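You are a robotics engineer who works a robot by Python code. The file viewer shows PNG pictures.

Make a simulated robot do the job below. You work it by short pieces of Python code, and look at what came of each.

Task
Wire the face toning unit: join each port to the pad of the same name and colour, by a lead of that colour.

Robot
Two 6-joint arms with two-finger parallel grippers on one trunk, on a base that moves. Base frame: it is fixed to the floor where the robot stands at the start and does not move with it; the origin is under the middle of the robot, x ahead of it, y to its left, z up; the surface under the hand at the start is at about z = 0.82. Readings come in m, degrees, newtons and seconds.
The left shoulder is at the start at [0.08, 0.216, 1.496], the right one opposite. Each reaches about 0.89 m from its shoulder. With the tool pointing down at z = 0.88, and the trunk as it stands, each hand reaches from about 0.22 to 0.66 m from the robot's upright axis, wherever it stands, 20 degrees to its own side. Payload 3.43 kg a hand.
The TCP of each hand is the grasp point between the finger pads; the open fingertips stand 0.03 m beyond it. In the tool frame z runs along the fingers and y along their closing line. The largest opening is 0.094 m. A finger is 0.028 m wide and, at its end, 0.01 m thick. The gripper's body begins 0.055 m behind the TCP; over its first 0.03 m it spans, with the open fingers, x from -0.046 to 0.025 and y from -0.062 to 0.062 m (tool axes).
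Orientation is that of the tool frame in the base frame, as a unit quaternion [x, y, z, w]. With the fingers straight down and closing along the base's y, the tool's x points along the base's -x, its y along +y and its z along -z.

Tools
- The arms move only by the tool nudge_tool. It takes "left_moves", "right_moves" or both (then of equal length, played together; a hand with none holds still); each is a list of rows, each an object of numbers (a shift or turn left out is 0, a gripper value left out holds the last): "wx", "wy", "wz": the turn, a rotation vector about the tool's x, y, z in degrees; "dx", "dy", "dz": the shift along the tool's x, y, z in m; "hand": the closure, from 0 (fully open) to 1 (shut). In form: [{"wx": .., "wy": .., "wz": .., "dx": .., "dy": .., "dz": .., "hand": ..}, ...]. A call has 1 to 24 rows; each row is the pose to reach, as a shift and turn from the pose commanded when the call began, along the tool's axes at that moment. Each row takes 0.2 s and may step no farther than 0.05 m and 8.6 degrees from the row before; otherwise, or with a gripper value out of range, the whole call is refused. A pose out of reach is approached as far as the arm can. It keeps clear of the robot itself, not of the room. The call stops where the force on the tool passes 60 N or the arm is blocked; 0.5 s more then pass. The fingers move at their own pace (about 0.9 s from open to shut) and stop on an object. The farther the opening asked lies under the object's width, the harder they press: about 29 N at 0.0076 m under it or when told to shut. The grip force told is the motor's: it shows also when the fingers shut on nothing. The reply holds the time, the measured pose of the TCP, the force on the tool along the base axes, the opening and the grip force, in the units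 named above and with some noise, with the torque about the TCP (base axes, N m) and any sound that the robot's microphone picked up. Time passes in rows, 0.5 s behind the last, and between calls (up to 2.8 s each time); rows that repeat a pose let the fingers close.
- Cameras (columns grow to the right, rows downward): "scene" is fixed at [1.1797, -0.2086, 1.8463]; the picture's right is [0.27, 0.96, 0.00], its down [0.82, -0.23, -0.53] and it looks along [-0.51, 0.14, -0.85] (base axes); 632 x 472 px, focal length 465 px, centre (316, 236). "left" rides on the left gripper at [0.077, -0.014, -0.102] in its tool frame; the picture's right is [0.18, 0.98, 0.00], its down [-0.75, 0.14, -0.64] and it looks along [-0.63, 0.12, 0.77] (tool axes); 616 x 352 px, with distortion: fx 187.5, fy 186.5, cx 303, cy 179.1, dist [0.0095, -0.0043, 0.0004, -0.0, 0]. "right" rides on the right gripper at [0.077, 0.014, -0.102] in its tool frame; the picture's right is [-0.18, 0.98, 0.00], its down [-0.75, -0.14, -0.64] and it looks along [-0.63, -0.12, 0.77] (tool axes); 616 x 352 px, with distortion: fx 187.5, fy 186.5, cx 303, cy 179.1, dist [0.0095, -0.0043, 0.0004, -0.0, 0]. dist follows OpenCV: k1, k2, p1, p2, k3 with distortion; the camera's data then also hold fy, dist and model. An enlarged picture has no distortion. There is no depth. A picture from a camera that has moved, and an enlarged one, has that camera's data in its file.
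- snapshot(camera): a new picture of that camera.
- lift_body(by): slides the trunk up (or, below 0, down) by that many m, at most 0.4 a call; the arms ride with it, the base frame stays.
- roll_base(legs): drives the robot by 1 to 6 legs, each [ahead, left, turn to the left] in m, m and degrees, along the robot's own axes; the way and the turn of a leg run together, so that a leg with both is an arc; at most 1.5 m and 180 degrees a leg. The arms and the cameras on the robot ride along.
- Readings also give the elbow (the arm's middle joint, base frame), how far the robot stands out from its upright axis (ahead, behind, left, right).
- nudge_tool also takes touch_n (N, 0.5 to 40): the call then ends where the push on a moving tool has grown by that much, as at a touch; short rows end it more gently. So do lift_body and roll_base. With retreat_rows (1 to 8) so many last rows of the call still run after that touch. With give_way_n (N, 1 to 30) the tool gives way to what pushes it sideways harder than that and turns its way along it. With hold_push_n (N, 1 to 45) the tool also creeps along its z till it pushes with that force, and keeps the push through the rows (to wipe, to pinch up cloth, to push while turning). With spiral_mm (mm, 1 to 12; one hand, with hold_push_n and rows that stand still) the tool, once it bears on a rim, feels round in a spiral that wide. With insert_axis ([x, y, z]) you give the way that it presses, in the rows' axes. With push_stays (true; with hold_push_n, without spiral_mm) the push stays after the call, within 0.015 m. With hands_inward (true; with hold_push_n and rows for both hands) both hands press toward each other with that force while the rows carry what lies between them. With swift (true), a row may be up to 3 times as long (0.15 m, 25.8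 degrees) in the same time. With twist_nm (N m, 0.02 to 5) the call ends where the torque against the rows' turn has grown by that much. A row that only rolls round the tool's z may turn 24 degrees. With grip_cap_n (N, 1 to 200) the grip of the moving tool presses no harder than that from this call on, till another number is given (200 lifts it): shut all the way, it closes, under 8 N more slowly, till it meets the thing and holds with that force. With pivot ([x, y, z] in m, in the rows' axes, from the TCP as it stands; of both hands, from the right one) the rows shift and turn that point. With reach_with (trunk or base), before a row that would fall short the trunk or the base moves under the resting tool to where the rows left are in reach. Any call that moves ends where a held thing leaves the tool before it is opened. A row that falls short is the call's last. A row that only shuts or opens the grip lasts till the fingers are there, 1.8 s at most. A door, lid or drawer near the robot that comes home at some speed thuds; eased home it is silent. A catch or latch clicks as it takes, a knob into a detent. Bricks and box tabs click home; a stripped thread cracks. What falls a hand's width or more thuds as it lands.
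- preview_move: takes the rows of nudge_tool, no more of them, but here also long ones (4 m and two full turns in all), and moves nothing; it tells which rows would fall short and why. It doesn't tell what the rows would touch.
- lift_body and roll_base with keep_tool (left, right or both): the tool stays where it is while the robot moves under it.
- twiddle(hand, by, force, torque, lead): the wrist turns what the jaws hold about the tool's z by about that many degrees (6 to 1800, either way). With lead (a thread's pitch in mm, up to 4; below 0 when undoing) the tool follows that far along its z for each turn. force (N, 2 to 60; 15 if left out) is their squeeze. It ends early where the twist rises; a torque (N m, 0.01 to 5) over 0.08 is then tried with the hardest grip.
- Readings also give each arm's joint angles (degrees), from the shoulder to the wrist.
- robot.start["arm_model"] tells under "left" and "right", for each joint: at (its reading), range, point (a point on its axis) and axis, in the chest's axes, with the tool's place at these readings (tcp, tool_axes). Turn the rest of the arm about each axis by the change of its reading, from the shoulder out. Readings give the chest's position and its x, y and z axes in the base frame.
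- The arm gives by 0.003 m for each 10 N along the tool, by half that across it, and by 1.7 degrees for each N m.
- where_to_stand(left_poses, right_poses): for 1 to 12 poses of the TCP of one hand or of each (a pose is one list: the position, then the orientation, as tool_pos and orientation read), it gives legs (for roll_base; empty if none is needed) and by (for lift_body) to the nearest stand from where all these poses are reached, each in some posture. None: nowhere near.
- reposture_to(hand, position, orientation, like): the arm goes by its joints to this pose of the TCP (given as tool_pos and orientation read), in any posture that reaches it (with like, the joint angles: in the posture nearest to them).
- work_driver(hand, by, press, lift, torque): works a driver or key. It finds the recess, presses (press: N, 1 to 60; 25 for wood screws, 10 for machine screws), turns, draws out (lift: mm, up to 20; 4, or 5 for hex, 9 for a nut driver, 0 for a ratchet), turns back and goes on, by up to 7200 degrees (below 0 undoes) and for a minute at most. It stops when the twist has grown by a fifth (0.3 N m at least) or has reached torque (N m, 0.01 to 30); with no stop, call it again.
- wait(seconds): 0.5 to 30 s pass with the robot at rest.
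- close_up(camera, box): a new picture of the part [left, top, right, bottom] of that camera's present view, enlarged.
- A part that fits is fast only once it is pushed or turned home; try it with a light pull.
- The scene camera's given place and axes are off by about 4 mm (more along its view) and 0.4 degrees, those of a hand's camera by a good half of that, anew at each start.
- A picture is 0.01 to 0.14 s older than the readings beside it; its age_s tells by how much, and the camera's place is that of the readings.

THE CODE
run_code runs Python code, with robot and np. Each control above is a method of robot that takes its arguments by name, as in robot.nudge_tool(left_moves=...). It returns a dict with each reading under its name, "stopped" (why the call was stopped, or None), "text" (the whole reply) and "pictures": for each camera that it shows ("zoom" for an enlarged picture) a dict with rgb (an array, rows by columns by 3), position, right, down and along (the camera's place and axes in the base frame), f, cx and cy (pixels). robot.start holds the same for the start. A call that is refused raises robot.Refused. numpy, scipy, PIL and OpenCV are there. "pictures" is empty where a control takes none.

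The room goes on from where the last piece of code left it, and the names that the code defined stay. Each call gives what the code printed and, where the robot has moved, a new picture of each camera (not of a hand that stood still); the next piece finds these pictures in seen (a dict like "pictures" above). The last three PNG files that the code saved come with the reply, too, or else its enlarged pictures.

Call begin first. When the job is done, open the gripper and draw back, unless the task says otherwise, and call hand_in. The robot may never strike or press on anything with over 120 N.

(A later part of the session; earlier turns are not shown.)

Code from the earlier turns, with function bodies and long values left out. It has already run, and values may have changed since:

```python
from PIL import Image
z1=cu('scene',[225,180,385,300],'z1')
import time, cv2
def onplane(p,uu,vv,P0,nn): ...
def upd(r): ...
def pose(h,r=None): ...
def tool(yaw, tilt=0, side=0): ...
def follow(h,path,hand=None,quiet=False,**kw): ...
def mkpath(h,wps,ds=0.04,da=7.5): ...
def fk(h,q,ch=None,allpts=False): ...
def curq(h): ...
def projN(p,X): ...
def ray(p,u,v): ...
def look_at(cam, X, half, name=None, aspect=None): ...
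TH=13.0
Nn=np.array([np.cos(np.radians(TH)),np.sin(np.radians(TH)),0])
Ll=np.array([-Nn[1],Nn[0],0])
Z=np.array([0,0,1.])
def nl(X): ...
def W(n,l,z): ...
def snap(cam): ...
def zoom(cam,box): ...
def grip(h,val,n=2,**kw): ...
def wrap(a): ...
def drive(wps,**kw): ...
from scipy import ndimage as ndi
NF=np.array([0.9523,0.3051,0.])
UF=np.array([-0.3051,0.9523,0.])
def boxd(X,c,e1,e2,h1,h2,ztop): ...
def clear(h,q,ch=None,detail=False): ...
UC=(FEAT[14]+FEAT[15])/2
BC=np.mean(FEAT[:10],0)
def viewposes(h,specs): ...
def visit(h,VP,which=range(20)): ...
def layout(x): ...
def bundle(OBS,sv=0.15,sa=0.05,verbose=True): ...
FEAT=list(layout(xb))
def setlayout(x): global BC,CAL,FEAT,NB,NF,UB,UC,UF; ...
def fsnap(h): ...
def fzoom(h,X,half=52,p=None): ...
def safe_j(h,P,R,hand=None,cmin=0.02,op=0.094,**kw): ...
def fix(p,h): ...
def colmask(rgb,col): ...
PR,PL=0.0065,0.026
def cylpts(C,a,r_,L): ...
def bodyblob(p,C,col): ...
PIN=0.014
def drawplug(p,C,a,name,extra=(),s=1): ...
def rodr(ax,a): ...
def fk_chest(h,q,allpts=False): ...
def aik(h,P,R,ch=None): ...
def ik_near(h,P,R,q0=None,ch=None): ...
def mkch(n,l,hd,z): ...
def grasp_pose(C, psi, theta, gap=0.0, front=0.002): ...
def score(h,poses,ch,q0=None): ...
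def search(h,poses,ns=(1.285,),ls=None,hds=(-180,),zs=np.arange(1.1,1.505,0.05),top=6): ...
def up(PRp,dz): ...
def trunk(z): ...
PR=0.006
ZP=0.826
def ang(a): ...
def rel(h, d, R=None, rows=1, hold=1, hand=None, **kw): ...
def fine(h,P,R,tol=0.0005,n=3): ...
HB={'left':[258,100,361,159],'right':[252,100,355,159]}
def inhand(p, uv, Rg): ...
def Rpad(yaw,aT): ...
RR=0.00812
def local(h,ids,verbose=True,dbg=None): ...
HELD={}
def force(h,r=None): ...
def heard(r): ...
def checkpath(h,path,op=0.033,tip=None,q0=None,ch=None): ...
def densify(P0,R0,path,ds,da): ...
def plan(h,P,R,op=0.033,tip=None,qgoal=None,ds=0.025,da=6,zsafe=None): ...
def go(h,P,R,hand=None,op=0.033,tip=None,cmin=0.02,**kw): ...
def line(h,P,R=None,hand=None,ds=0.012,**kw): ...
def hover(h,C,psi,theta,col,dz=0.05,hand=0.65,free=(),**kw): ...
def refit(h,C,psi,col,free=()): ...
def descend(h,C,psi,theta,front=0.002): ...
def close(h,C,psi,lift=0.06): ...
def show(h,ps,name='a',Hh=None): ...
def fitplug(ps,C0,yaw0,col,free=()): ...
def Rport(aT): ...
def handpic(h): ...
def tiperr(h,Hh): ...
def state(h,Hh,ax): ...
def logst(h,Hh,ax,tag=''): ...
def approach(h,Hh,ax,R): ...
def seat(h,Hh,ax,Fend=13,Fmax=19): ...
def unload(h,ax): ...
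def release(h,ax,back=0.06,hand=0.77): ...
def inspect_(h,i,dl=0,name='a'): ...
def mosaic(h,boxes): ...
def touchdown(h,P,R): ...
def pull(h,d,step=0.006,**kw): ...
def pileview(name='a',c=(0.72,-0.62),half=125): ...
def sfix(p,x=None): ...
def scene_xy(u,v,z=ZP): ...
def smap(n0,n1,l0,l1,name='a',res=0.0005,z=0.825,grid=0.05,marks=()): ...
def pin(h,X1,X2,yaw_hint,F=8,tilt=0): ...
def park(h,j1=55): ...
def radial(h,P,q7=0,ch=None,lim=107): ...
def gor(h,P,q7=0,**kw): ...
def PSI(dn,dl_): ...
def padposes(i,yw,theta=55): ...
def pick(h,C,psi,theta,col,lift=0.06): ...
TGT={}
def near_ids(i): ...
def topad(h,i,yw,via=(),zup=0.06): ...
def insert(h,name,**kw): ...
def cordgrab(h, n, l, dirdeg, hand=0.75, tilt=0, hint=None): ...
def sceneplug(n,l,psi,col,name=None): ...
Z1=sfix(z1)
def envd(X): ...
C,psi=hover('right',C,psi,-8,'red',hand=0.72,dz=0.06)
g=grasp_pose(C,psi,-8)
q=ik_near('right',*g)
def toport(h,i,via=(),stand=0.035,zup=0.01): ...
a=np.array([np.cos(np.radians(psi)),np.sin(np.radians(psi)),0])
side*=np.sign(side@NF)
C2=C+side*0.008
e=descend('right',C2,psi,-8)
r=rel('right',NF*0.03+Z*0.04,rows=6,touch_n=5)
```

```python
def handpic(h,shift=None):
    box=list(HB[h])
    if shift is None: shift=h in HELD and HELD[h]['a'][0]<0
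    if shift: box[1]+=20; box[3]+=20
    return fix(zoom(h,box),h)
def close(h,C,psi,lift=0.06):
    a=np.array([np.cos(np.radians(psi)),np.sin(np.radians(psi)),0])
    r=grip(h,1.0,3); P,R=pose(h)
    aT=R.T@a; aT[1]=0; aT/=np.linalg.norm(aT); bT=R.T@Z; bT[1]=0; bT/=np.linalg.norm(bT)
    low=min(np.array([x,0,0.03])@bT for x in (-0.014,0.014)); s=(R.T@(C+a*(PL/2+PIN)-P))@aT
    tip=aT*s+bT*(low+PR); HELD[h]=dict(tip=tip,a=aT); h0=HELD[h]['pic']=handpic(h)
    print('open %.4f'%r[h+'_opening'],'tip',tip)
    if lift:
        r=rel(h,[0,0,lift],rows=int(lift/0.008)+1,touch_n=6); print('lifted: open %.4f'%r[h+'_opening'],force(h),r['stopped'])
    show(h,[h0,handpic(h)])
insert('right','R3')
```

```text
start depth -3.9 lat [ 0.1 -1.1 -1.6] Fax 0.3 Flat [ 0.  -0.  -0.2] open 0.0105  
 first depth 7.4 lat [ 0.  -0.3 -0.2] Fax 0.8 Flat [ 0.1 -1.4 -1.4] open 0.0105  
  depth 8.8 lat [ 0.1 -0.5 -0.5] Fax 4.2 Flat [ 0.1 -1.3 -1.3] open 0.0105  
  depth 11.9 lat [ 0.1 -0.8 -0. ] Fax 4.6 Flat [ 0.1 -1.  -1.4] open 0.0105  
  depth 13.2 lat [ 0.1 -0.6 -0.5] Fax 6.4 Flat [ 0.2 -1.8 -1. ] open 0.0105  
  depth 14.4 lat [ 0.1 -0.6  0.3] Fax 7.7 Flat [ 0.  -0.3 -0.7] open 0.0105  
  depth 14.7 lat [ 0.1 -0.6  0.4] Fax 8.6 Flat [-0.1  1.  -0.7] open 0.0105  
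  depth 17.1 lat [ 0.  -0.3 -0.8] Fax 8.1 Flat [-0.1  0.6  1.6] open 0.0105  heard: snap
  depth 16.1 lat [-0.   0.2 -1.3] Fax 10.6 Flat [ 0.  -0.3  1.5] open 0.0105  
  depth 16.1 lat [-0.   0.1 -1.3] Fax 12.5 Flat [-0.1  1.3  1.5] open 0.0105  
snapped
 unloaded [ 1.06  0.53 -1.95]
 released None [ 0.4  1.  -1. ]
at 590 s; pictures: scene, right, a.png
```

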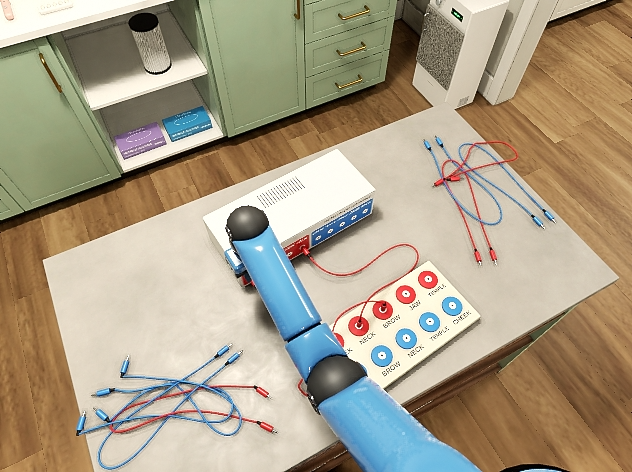

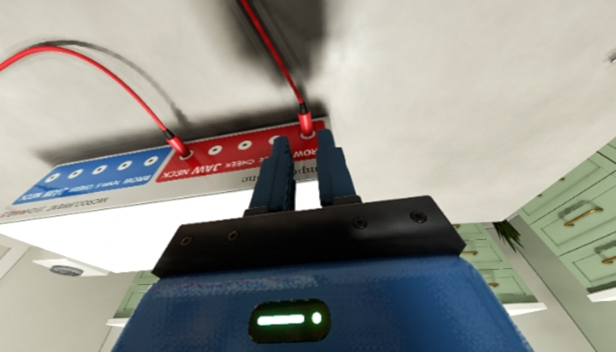

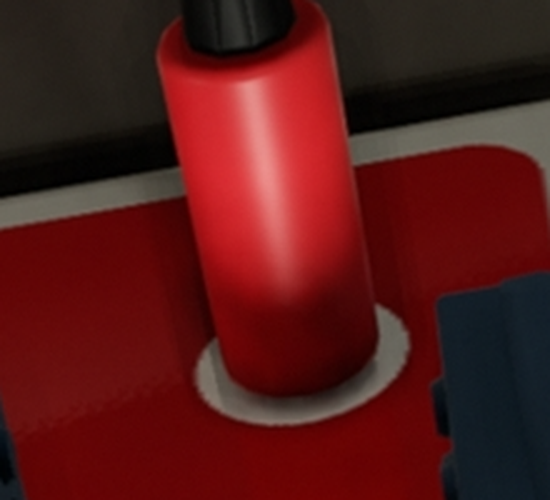

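```python
def gap(h,i,dl=0,dbg=None):
    nr=Z if i<10 else NF; X=FEAT[i]+dl; z=fzoom(h,X,52); v=z['position']-X; hgt=v@nr; t=v-nr*hgt; tn=np.linalg.norm(t)/hgt; e1=t/np.linalg.norm(t); e2=np.cross(nr,e1)
    res=0.00005; a=np.arange(-0.013,0.013,res); A,B=np.meshgrid(a,a); G=X+A[...,None]*e2+B[...,None]*e1
    uv=np.nan_to_num(projN(z,G),nan=-1e4).astype(np.float32); im=cv2.remap(np.ascontiguousarray(z['rgb']),uv[...,0],uv[...,1],cv2.INTER_CUBIC).astype(float)
    sat=ndi.gaussian_filter(1-(im.min(-1)+4)/(im.max(-1)+4),2); m=sat<0.42
    m&=(np.hypot(A,B)<0.0115); lab,k=ndi.label(m)
    if dbg is not None: dbg.append(im.astype(np.uint8)[::2,::2])
    if k==0: return None
    m=lab==np.argmax(np.bincount(lab.ravel())[1:])+1; cx=A[m].mean(); ws=[]
    for j in np.where(np.abs(a-cx)<0.0012)[0]:
        w=np.where(m[:,j]&(a>0))[0]
        if len(w): ws.append((w.max()-w.min()+1)*res)
    if not ws: return None
    w=np.median(ws); f=0.0009; cs=1/np.sqrt(1+tn*tn)
    w0=RR-(PR-f)+f*tn-f/cs
    return round(float((w-w0)/tn*1000),2),round(float(np.degrees(np.arctan(tn))))
dbg=[]; print(gap('right',10,TGT['right'][4],dbg),gap('right',14,TGT['right'][4],dbg))
Image.fromarray(np.hstack(dbg)).save('a.png')
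```

```text
(0.17, 57) (-0.2, 64)
at 590 s; pictures: a.png
```

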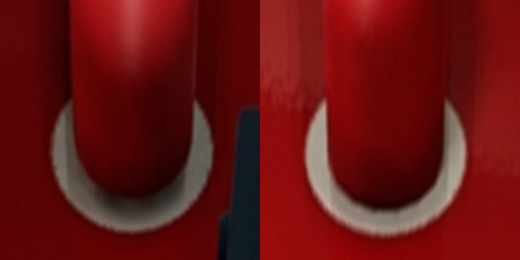

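```python
r=rel('right',[0,0,0.06],rows=4,touch_n=5)
gor('right',W(0.72,-0.0,1.12),0)
ps=smap(0.58,0.98,-0.84,-0.24,res=0.0005)
```

```text
go right [0.721 0.001 1.12 ] clear 0.054 margin 8 joint 0 [  35.   36.    0.  100.    0. -106.    0.]
at 597 s; pictures: scene, right, a.png
```

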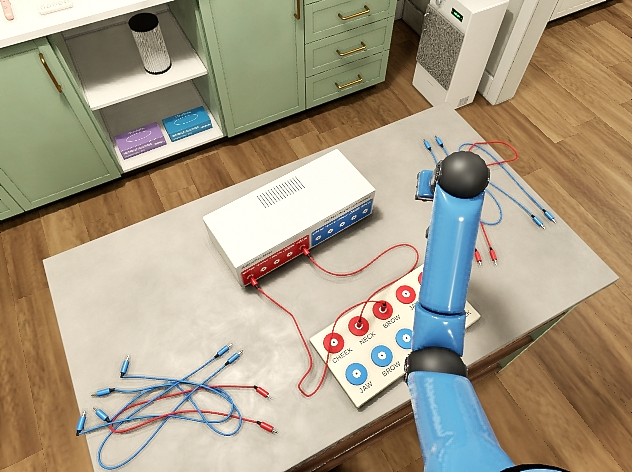

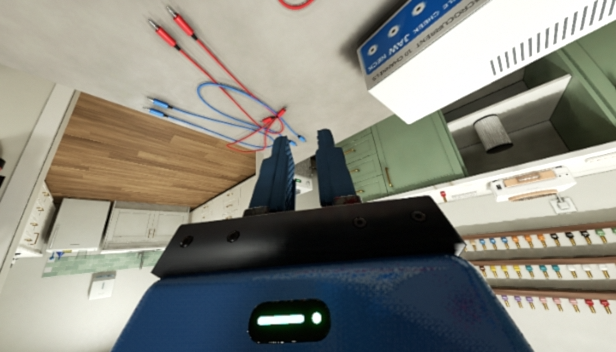

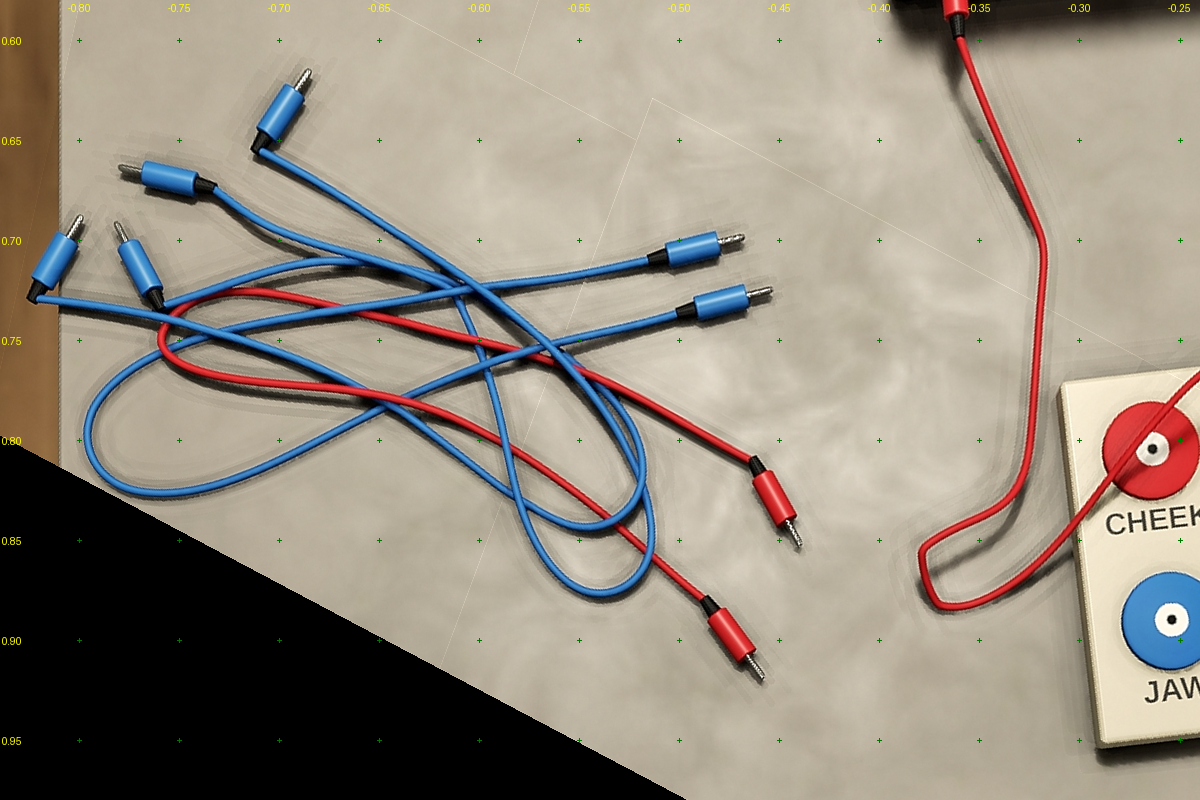

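```python
trunk(1.47)
pin('left',(0.735,-0.667),(0.781,-0.645),TH+90,F=14)
cordgrab('right',0.876,-0.540,90,hand=0.76,hint=TH+270)
```

```text
go left [ 0.757 -0.657  0.91 ] clear 0.060 margin 5 line 0 [-15.  18.   0.  75.  -0. -93. -50.] 
pin height 0.009400000000000075
pin 0.006800000000000028 [ 0.3  -0.57  9.87] None
go right [ 0.876 -0.539  0.91 ] clear 0.060 margin 9 joint 0 [-31.   5.   0.  92.  -0. -97. -59.] 
touch True [ 0.8761 -0.5411  0.8499]
cord open 0.0031
at 623 s; pictures: scene, right, left
```

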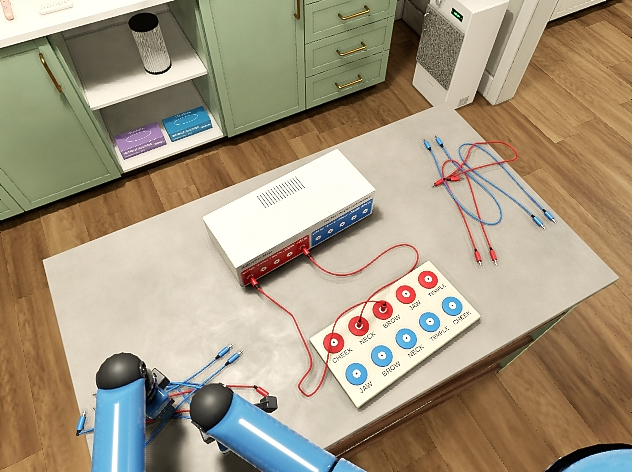

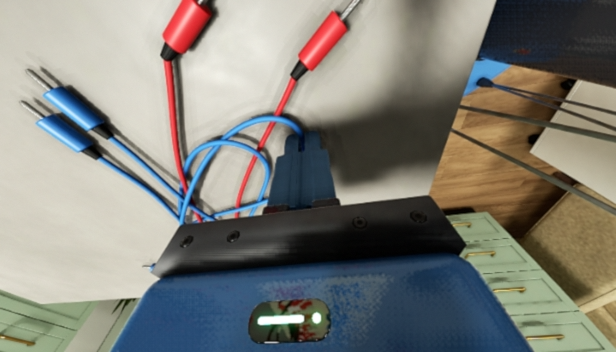

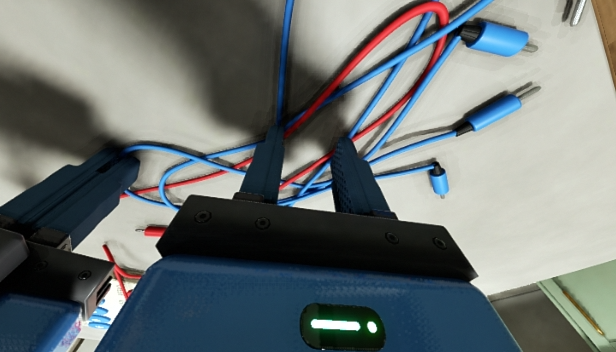

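```python
def drag(h,P,q7=None,touch_n=4):
    q7=curq(h)[6] if q7 is None else q7; P,R,q=radial(h,P,q7); path=mkpath(h,[(P,R)],0.007,3); m,_,mg=checkpath(h,path,0.003); assert m>-0.002,m
    r=follow(h,path,quiet=True,touch_n=touch_n); print('drag',np.round(nl(pose(h)[0]),3),force(h),'open %.4f'%r[h+'_opening'],heard(r)); return r
r=drag('right',W(0.925,-0.46,0.885),-55)
if not r['stopped']: r=drag('right',W(0.93,-0.38,0.93),-40)
z=look_at('scene',W(0.78,-0.56,0.83),85,'a')
```

```text
drag [ 0.923 -0.46   0.883] [-0.2 -0.8 -0.1] open 0.0031 
drag [ 0.931 -0.38   0.931] [-1.  -0.4 -0.7] open 0.0029
at 635 s; pictures: scene, right, a.png
```

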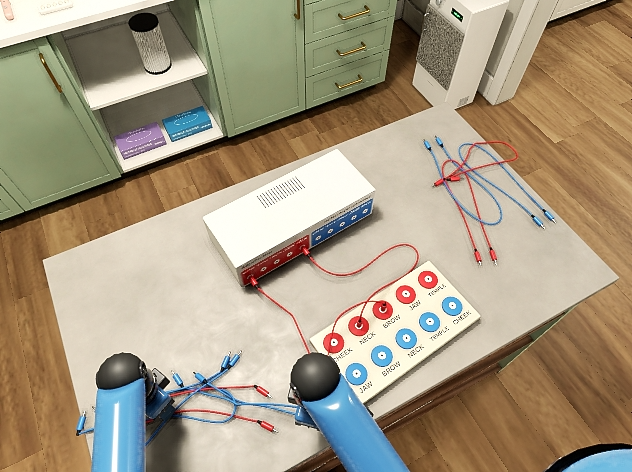

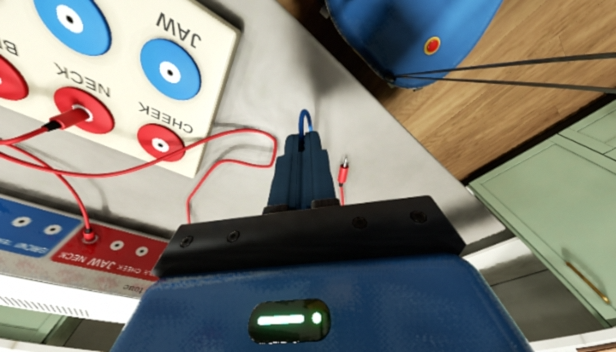

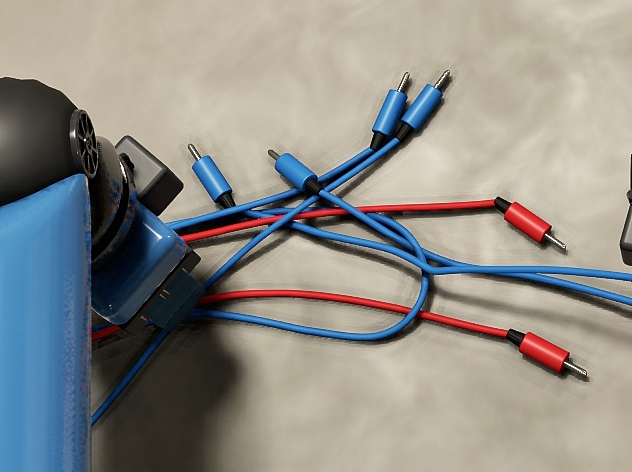

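```python
ims=[]
for P in (W(0.935,-0.33,0.93),W(0.94,-0.28,0.93)):
    r=drag('right',P,-25); ims.append(look_at('scene',W(0.78,-0.54,0.83),70)['rgb'])
    if r['stopped']: break
Image.fromarray(np.hstack(ims)).save('a.png')
```

```text
drag [ 0.937 -0.329  0.93 ] [-0.1 -1.2 -0.1] open 0.0029 
drag [ 0.939 -0.28   0.93 ] [-0.2 -1.1 -0.2] open 0.0029
at 643 s; pictures: scene, right, a.png
```

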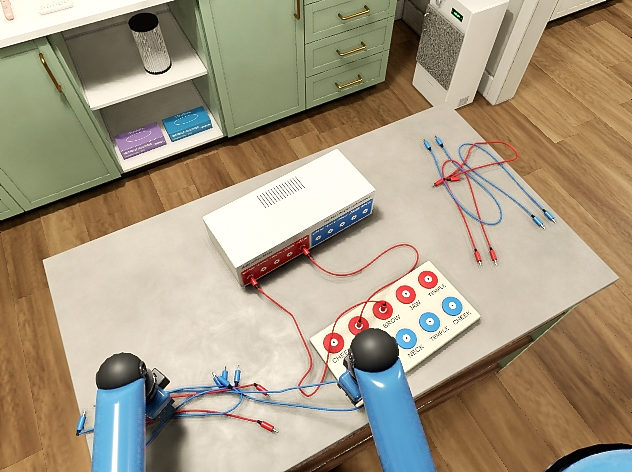

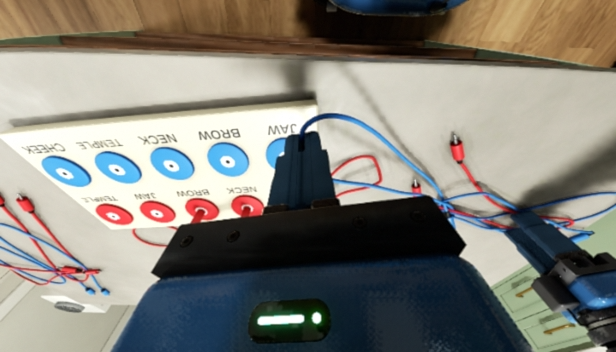

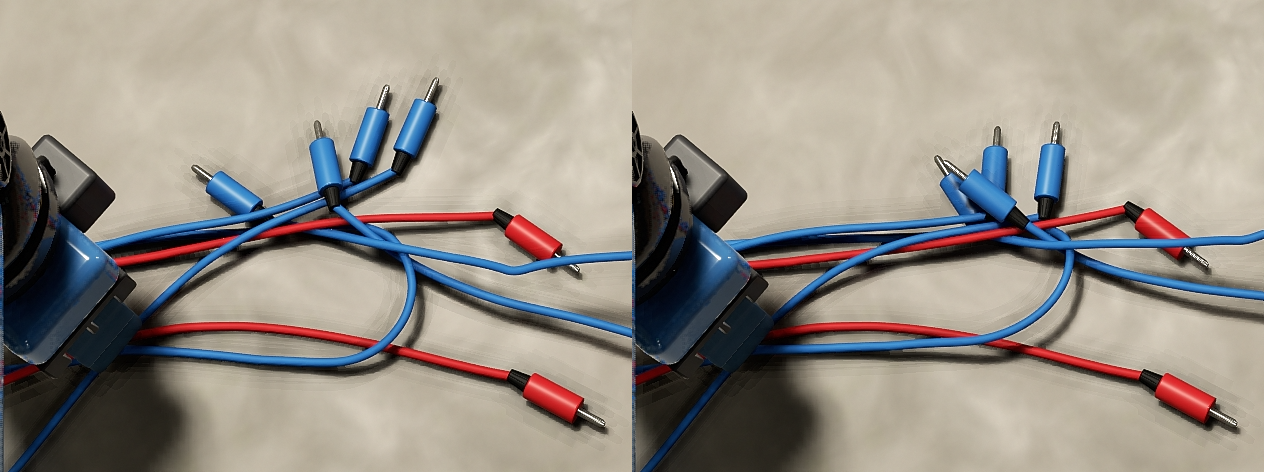

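```python
ims=[]
for P in (W(0.945,-0.24,0.93),W(0.95,-0.20,0.93)):
    r=drag('right',P,-5); ims.append(look_at('scene',W(0.80,-0.50,0.83),62)['rgb'])
    if r['stopped']: break
Image.fromarray(np.hstack(ims)).save('a.png')
```

```text
drag [ 0.944 -0.241  0.929] [ 0.4 -1.   0. ] open 0.0029 
drag [ 0.953 -0.199  0.93 ] [ 0.1  0.3 -0.5] open 0.0029
at 650 s; pictures: scene, right, a.png
```

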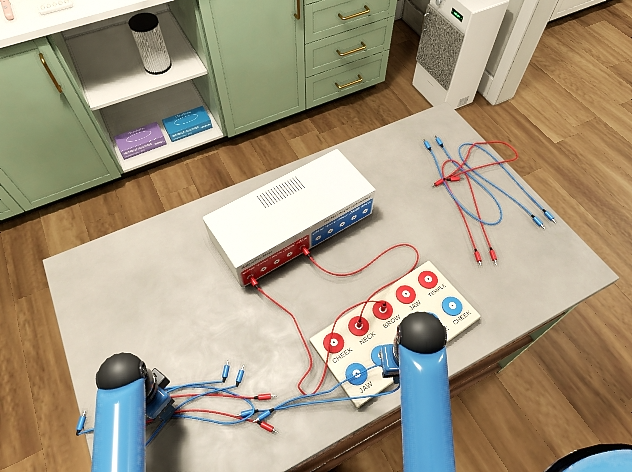

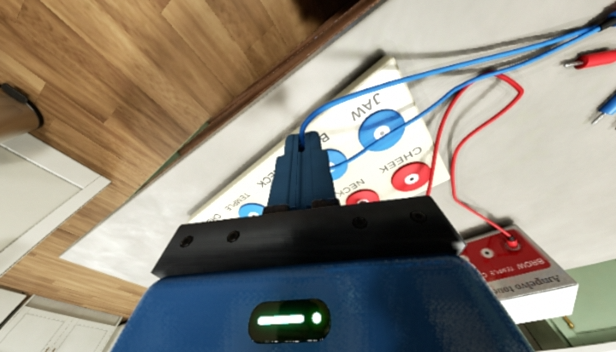

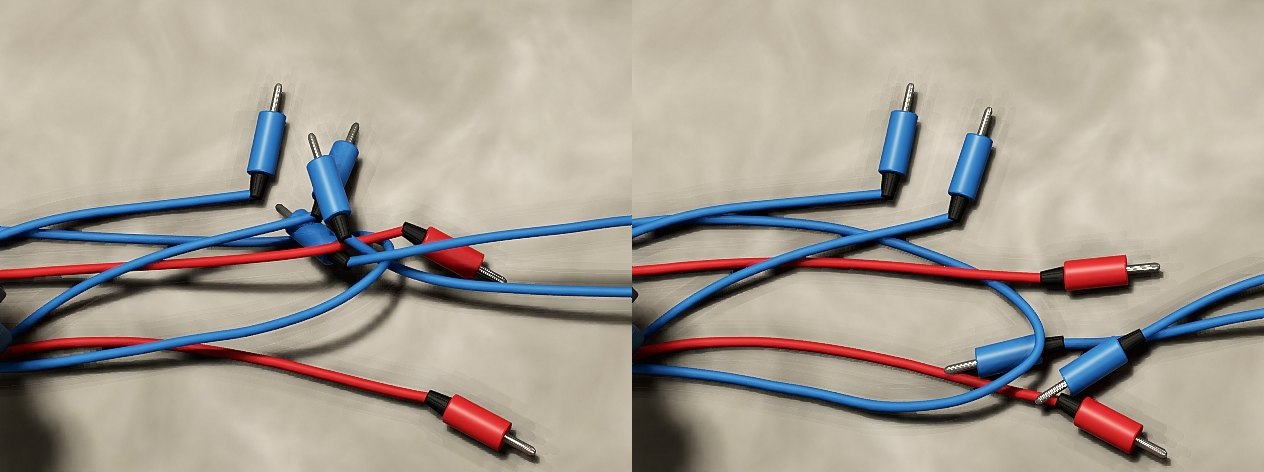

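```python
r=drag('right',W(0.95,-0.15,0.94),-5)
a1=look_at('scene',W(0.83,-0.46,0.83),62,'a')
r=rel('left',[0,0,0.08],rows=6,touch_n=25); park('left',50)
gor('right',W(0.86,-0.26,1.12),-30,op=0.003,ds=0.015)
gor('right',W(0.78,-0.40,1.27),-40,op=0.003,ds=0.015)
```

```text
drag [ 0.949 -0.15   0.941] [ 0.3  0.1 -0.2] open 0.0029 
  !! off target by 0.0041 m 0.3 deg
go left [ 0.839 -1.21   1.151] clear 0.092 margin 5 joint 0 [  50.   35.    0.   91.   -0. -111.    0.] 
go right [ 0.857 -0.26   1.119] clear 0.074 margin 8 line 0 [  13.   -4.    0.  139.   -0. -107.  -30.] 
go right [ 0.782 -0.401  1.27 ] clear 0.246 margin 2 line 0 [  -8.   12.    0.  145.   -0. -107.  -40.]
at 672 s; pictures: scene, right, left, a.png
```

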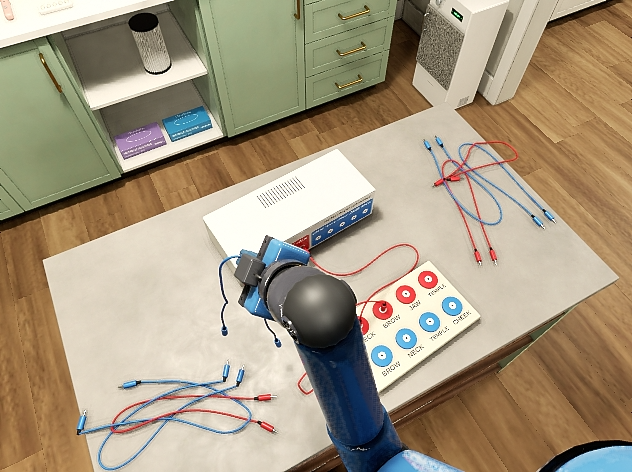

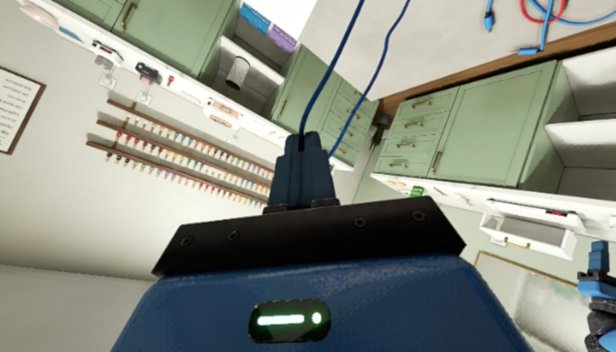

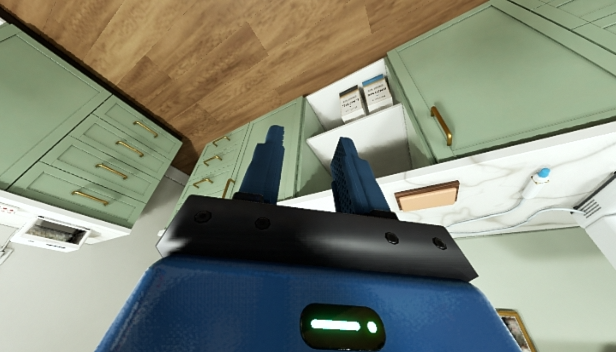

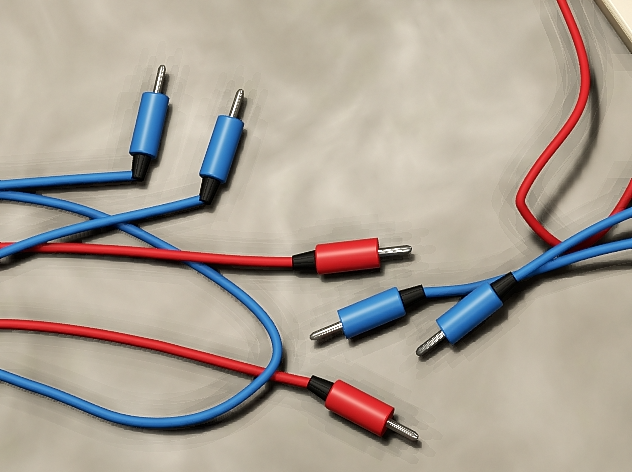

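```python
for n_,l_,z_,q7 in [(0.60,-0.70,1.24,10),(0.60,-0.69,1.16,10),(0.615,-0.62,1.09,10),(0.64,-0.53,1.0,10),(0.665,-0.46,0.92,0)]:
    gor('right',W(n_,l_,z_),q7,op=0.003,ds=0.015,da=4)
P,R,q=radial('right',W(0.675,-0.44,0.858),0); line('right',P,R)
z=look_at('scene',W(0.65,-0.6,0.82),100,'a')
```

```text
go right [ 0.6   -0.699  1.24 ] clear 0.256 margin 5 joint 0 [-30.  74.   0.  31.   0. -96.  10.] 
go right [ 0.601 -0.692  1.16 ] clear 0.308 margin 20 line 0 [-30.  68.   0.  27.   0. -87.  10.] 
go right [ 0.616 -0.618  1.089] clear 0.240 margin 24 line 0 [-25.  60.   0.  33.  -0. -92.  10.] 
go right [ 0.639 -0.529  0.999] clear 0.139 margin 22 line 0 [-18.  44.   0.  47.   0. -91.  10.] 
go right [ 0.665 -0.461  0.921] clear 0.068 margin 25 line 0 [-12.  36.   0.  48.  -0. -84.   0.]
at 695 s; pictures: scene, right, a.png
```

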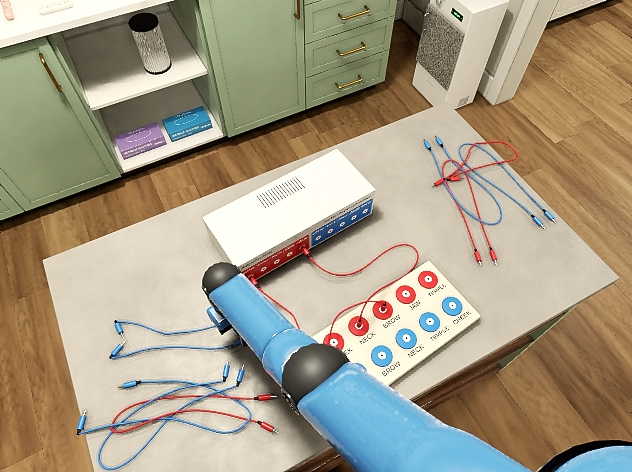

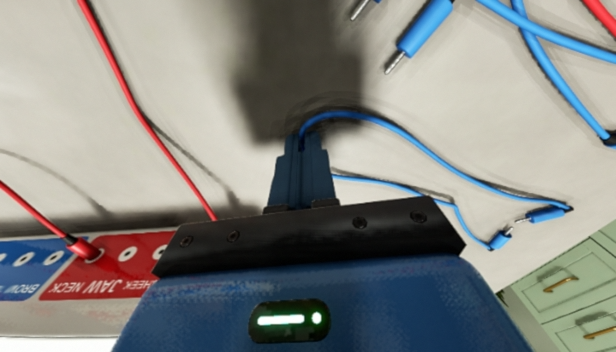

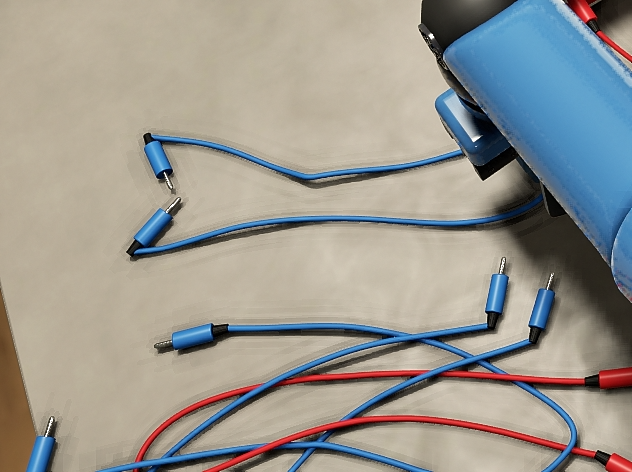

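```python
P,R,q=radial('right',W(0.715,-0.38,0.858),0); line('right',P,R,ds=0.005)
line('right',W(0.715,-0.38,0.852)); grip('right',0.72,3); r=rel('right',[0,0,0.05],rows=8)
b1=snap('right')['rgb']
line('right',W(0.70,-0.36,1.0),tool(TH+180,12)); gor('right',W(0.72,-0.10,1.12),0)
ps=smap(0.52,0.84,-0.84,-0.30,res=0.0005)
Image.fromarray(b1).save('b.png')
```

```text
go right [ 0.722 -0.1    1.12 ] clear 0.112 margin 8 line 0 [  27.   27.    0.   99.    0. -107.   -0.]
at 708 s; pictures: scene, right, a.png, b.png
```

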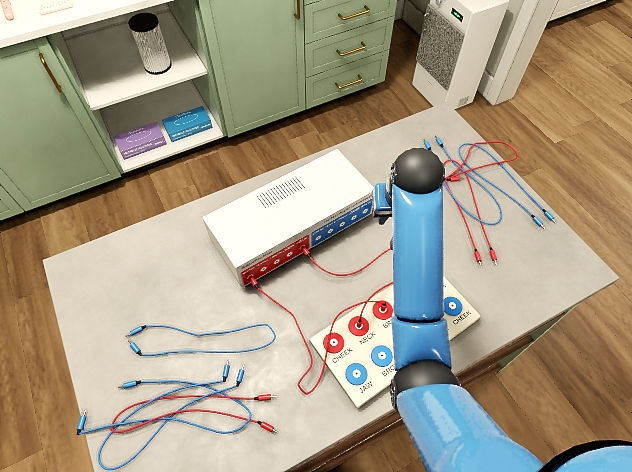

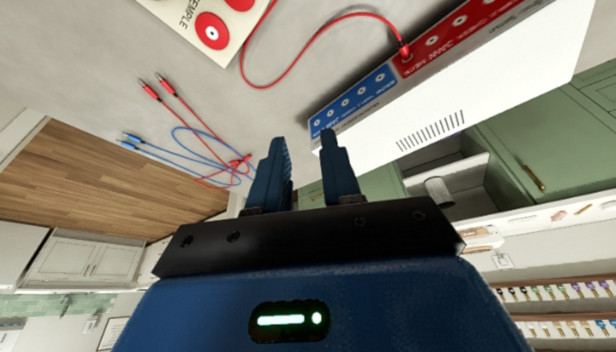

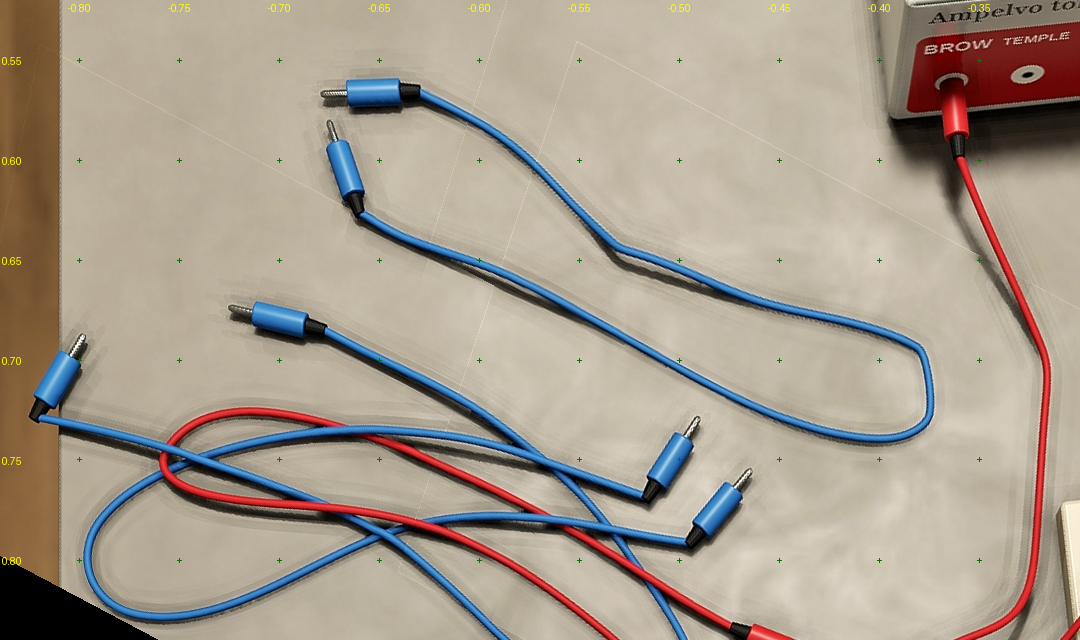

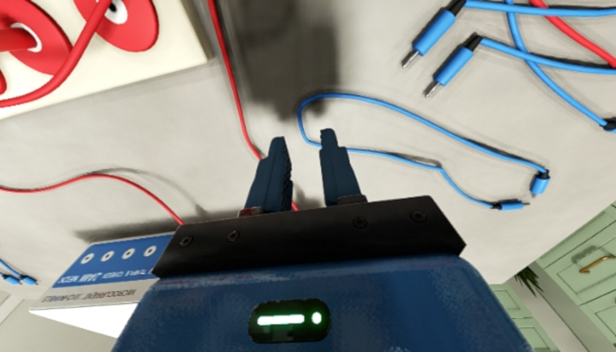

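```python
def portposes(i,lean=8):
    aT=np.array([-np.cos(np.radians(lean)),0,np.sin(np.radians(lean))]); R=Rport(aT); P=FEAT[i]-R@np.array([-0.031,0,0.0303]); return [(P+NF*0.04+Z*0.02,R),(P-NF*0.016,R),(P+Z*0.06,R)]
def table(poses,ls=np.arange(-0.95,0.5,0.1),n=1.285,hd=-180,hs=('left','right')):
    for h in hs:
        s=''
        for l in ls:
            o=[(score(h,poses,mkch(n,l,hd,z)),z) for z in np.arange(1.15,1.505,0.05)]; o=[(b[0],z) for b,z in o if b and b[0]>1.2]
            if o: m=max(a for a,z in o); zs=[z for a,z in o if a>m-0.15]; s+=' %.2f:%.1f(z%.2f-%.2f)'%(l,m,min(zs),max(zs))
        print(h,s)
CA,psiA=W(0.604,-0.668,ZP),PSI(-0.95,-0.3); CB,psiB=W(0.566,-0.652,ZP),PSI(0,-1)
for C_,p_ in ((CA,psiA),(CB,psiB)):
    g=grasp_pose(C_,p_,-8); table([g,up(g,0.06)])
print('port'); table(portposes(19))
```

```text
left  -0.75:1.8(z1.20-1.25) -0.65:2.0(z1.30-1.30) -0.55:2.0(z1.30-1.35) -0.45:2.0(z1.35-1.40) -0.35:2.0(z1.30-1.40) -0.25:2.0(z1.30-1.35) -0.15:2.0(z1.20-1.25)
right  -0.95:2.0(z1.30-1.40) -0.85:2.0(z1.30-1.40) -0.75:2.0(z1.30-1.35) -0.65:2.0(z1.25-1.30) -0.55:2.0(z1.20-1.20)
left  -0.55:1.6(z1.20-1.20) -0.45:1.8(z1.25-1.25) -0.35:1.9(z1.25-1.25) -0.25:1.8(z1.20-1.20)
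right  -0.95:1.5(z1.20-1.25) -0.85:1.8(z1.25-1.25) -0.75:1.8(z1.25-1.25) -0.65:1.6(z1.15-1.15)
port
left  -0.05:1.4(z1.20-1.25) 0.05:1.9(z1.30-1.30) 0.15:1.9(z1.35-1.35) 0.25:1.9(z1.30-1.35) 0.35:1.9(z1.30-1.30) 0.45:1.4(z1.20-1.20)
right  -0.45:1.7(z1.25-1.25) -0.35:1.8(z1.30-1.30) -0.25:1.9(z1.35-1.35) -0.15:1.8(z1.30-1.35) -0.05:1.6(z1.25-1.30)
at 708 s; pictures: none, as the robot has not moved
```

```python
def park(h,j1=45):
    q=np.array([j1,55,0,85,0,-110,0.]); P,R=fk(h,q); go(h,P,R,qgoal=q,ds=0.04,da=7.5)
park('left',40)
r=drive([(1.285,-0.70,-180)])
trunk(1.32)
C,psi=hover('right',CA,psiA,-8,'blue',hand=0.70)
```

```text
go left [ 0.709 -1.192  1.333] clear 0.356 margin 3 line 0 [  40.   55.    0.   86.    0. -110.    0.] 
stop None base [   1.285   -0.698 -179.809] [1.4129, -0.3966, -166.6] [1.4089, -0.3916, 1.4693]
go right [ 0.61  -0.663  0.902] clear 0.050 margin 8 line 0 [-16.  42.   0.  59.   0. -94.  -1.] 
plug [ 0.6054 -0.6667  0.826 ] psi -149.0 fit 0.10
at 719 s; pictures: scene, right, left, a.png
```

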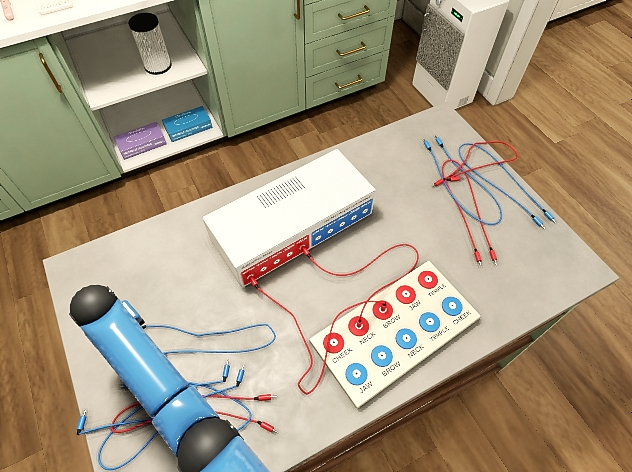

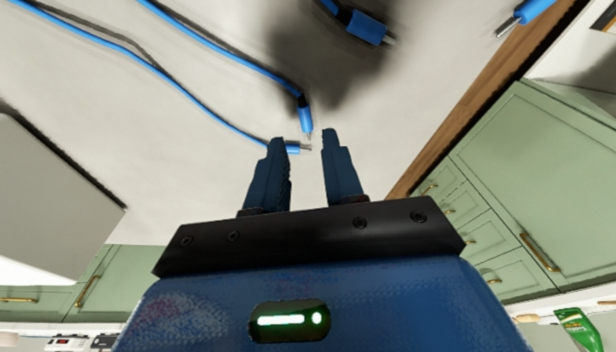

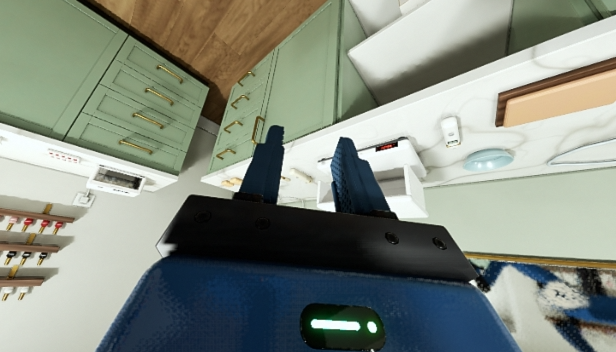

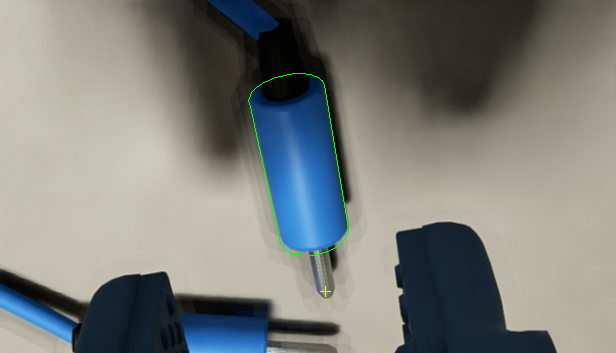

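```python
pick('right',C,psi,-8,'blue',lift=0.05)
R=Rport(HELD['right']['a'])
go('right',W(0.67,-0.60,0.965),R,op=0.012,tip=HELD['right']['tip'])
r=drive([(1.285,-0.28,-180)])
toport('right',19,via=[W(0.63,-0.06,0.92)])
```

```text
touch True err mm [ 1.4  0.6 -0.5] [-0.9 -0.8  0.7]
refit shift mm [-0.5 -0.5  0. ] dpsi -0.3 fit 0.36
open 0.0108 tip [-0.0324  0.      0.0303]
lifted: open 0.0108 [ 0.9 -0.5 -0.4] None
go right [ 0.671 -0.599  0.966] clear 0.062 margin 2 line 0 [ -12.   33.    0.   89.   -1. -114.    6.] 
stop None base [   1.287   -0.281 -180.28 ] [1.3152, 0.014, -167.2] [1.3174, 0.0154, 1.3201]
go right [ 0.666 -0.057  0.946] clear 0.077 margin 2 line 0 [   1.   31.    0.   88.    1. -111.   -7.] 
go right [ 0.616 -0.019  0.895] clear 0.035 margin 7 line 0 [  5.  37.   0.  67.   2. -97. -11.] 
 local [(17, np.float64(8.14)), (16, np.float64(8.14)), (15, np.float64(8.14)), (13, np.float64(8.11))] offset nlz mm [ 0.2149  0.3307 -0.098 ] rms 0.24
at 738 s; pictures: scene, right, left, a.png
```

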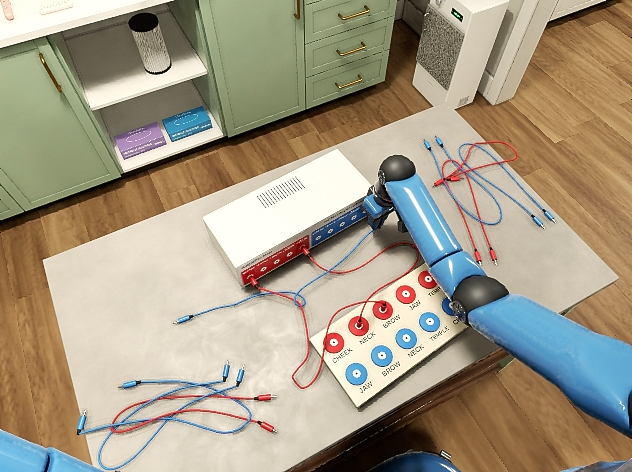

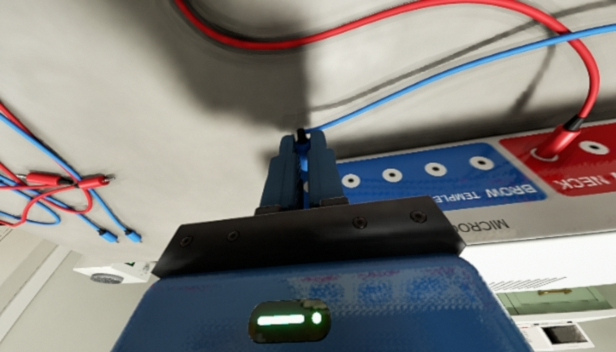

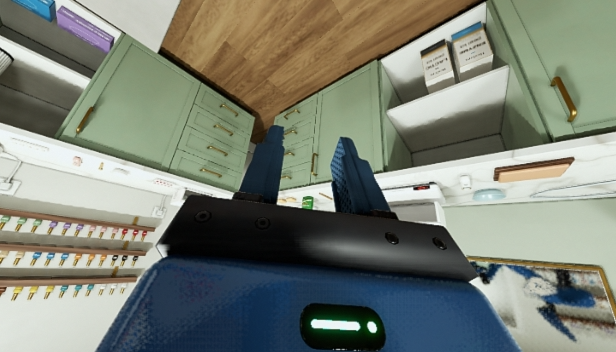

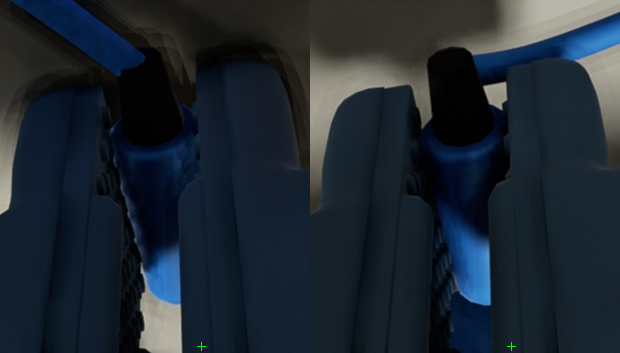

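```python
if insert('right','B2'):
    print('gap',gap('right',19,TGT['right'][4]))
    r=rel('right',[0,0,0.05],rows=4,touch_n=5); park('right',40)
    X=scene_xy(183,320); C,psi=sceneplug(*nl(X)[:2],PSI(0,-1),'blue','b')
    g=grasp_pose(C,psi,55); table([g,up(g,0.06)])
    for yw in (-40,-20,0,20): print(yw); table(padposes(7,yw),ls=np.arange(-0.55,0.1,0.1))
```

```text
start depth -4.5 lat [-0.2  1.5  0.3] Fax 0.5 Flat [-0.   0.4 -0.1] open 0.0108  
 first depth 5.6 lat [-0.1  1.4 -0.5] Fax 0.2 Flat [ 0.1 -0.6 -2.2] open 0.0108 STOP 
  depth 6.1 lat [-0.   0.3  0. ] Fax 3.0 Flat [ 0.2 -1.4 -2.2] open 0.0108  
  depth 8.8 lat [-0.   0.4 -1.7] Fax 2.7 Flat [ 0.1 -1.3 -1.8] open 0.0108  
  depth 10.4 lat [ 0.  -0.2 -0.9] Fax 5.5 Flat [ 0.2 -1.9 -1.3] open 0.0108  
  depth 10.8 lat [-0.   0.2 -0.5] Fax 9.0 Flat [ 0.1 -1.1 -0.1] open 0.0108  
  depth 14.6 lat [ 0.  -0.2 -0.7] Fax 8.2 Flat [ 0.1 -0.7  0. ] open 0.0108  
  depth 15.1 lat [-0.   0.4 -0.2] Fax 8.1 Flat [-0.1  0.6  0.2] open 0.0108  heard: snap
  depth 16.5 lat [-0.1  0.7 -1.5] Fax 8.9 Flat [ 0.1 -1.3 -1.2] open 0.0108  
  depth 16.5 lat [-0.1  0.6 -1.5] Fax 12.2 Flat [ 0.1 -0.8 -1. ] open 0.0108  
snapped
 unloaded [ 0.99  0.52 -0.14]
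 released None [ 0.9  0.1 -0.6]
gap (-0.17, 56)
go right [0.708 0.356 1.184] clear 0.054 margin 5 joint 0 [  40.   55.    0.   85.    0. -110.   -0.] 
scene plug [ 0.593 -0.544  0.826] psi -82 fit 0.15
left 
right 
-40
left  -0.55:2.0(z1.15-1.35) -0.45:2.0(z1.20-1.45) -0.35:2.0(z1.25-1.50) -0.25:2.0(z1.30-1.50) -0.15:2.0(z1.35-1.50) -0.05:2.0(z1.40-1.50) 0.05:2.0(z1.40-1.50)
right  -0.55:2.0(z1.35-1.50) -0.45:2.0(z1.40-1.50) -0.35:2.0(z1.40-1.50) -0.25:2.0(z1.40-1.50) -0.15:2.0(z1.45-1.50) -0.05:2.0(z1.50-1.50) 0.05:2.0(z1.45-1.45)
-20
left  -0.55:2.0(z1.15-1.25) -0.45:2.0(z1.20-1.45) -0.35:2.0(z1.30-1.50) -0.25:2.0(z1.30-1.50) -0.15:2.0(z1.35-1.50) -0.05:2.0(z1.40-1.50) 0.05:2.0(z1.40-1.50)
right  -0.55:2.0(z1.35-1.50) -0.45:2.0(z1.40-1.50) -0.35:2.0(z1.40-1.50) -0.25:2.0(z1.40-1.50) -0.15:2.0(z1.40-1.50) -0.05:2.0(z1.40-1.50) 0.05:2.0(z1.40-1.50)
0
left  -0.55:1.4(z1.15-1.15) -0.45:2.0(z1.25-1.35) -0.35:2.0(z1.35-1.50) -0.25:2.0(z1.35-1.50) -0.15:2.0(z1.35-1.50) -0.05:2.0(z1.40-1.50) 0.05:2.0(z1.40-1.50)
right  -0.55:2.0(z1.35-1.50) -0.45:2.0(z1.40-1.50) -0.35:2.0(z1.40-1.50) -0.25:2.0(z1.40-1.50) -0.15:2.0(z1.35-1.50) -0.05:2.0(z1.35-1.50) 0.05:2.0(z1.35-1.50)
20
left  -0.45:1.9(z1.30-1.30) -0.35:2.0(z1.40-1.45) -0.25:2.0(z1.40-1.50) -0.15:2.0(z1.40-1.50) -0.05:2.0(z1.35-1.50) 0.05:2.0(z1.40-1.50)
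right  -0.55:2.0(z1.40-1.50) -0.45:2.0(z1.35-1.50) -0.35:2.0(z1.40-1.50) -0.25:2.0(z1.40-1.50) -0.15:2.0(z1.35-1.50) -0.05:2.0(z1.30-1.50) 0.05:2.0(z1.30-1.50)
at 762 s; pictures: scene, right, a.png, b.png
```

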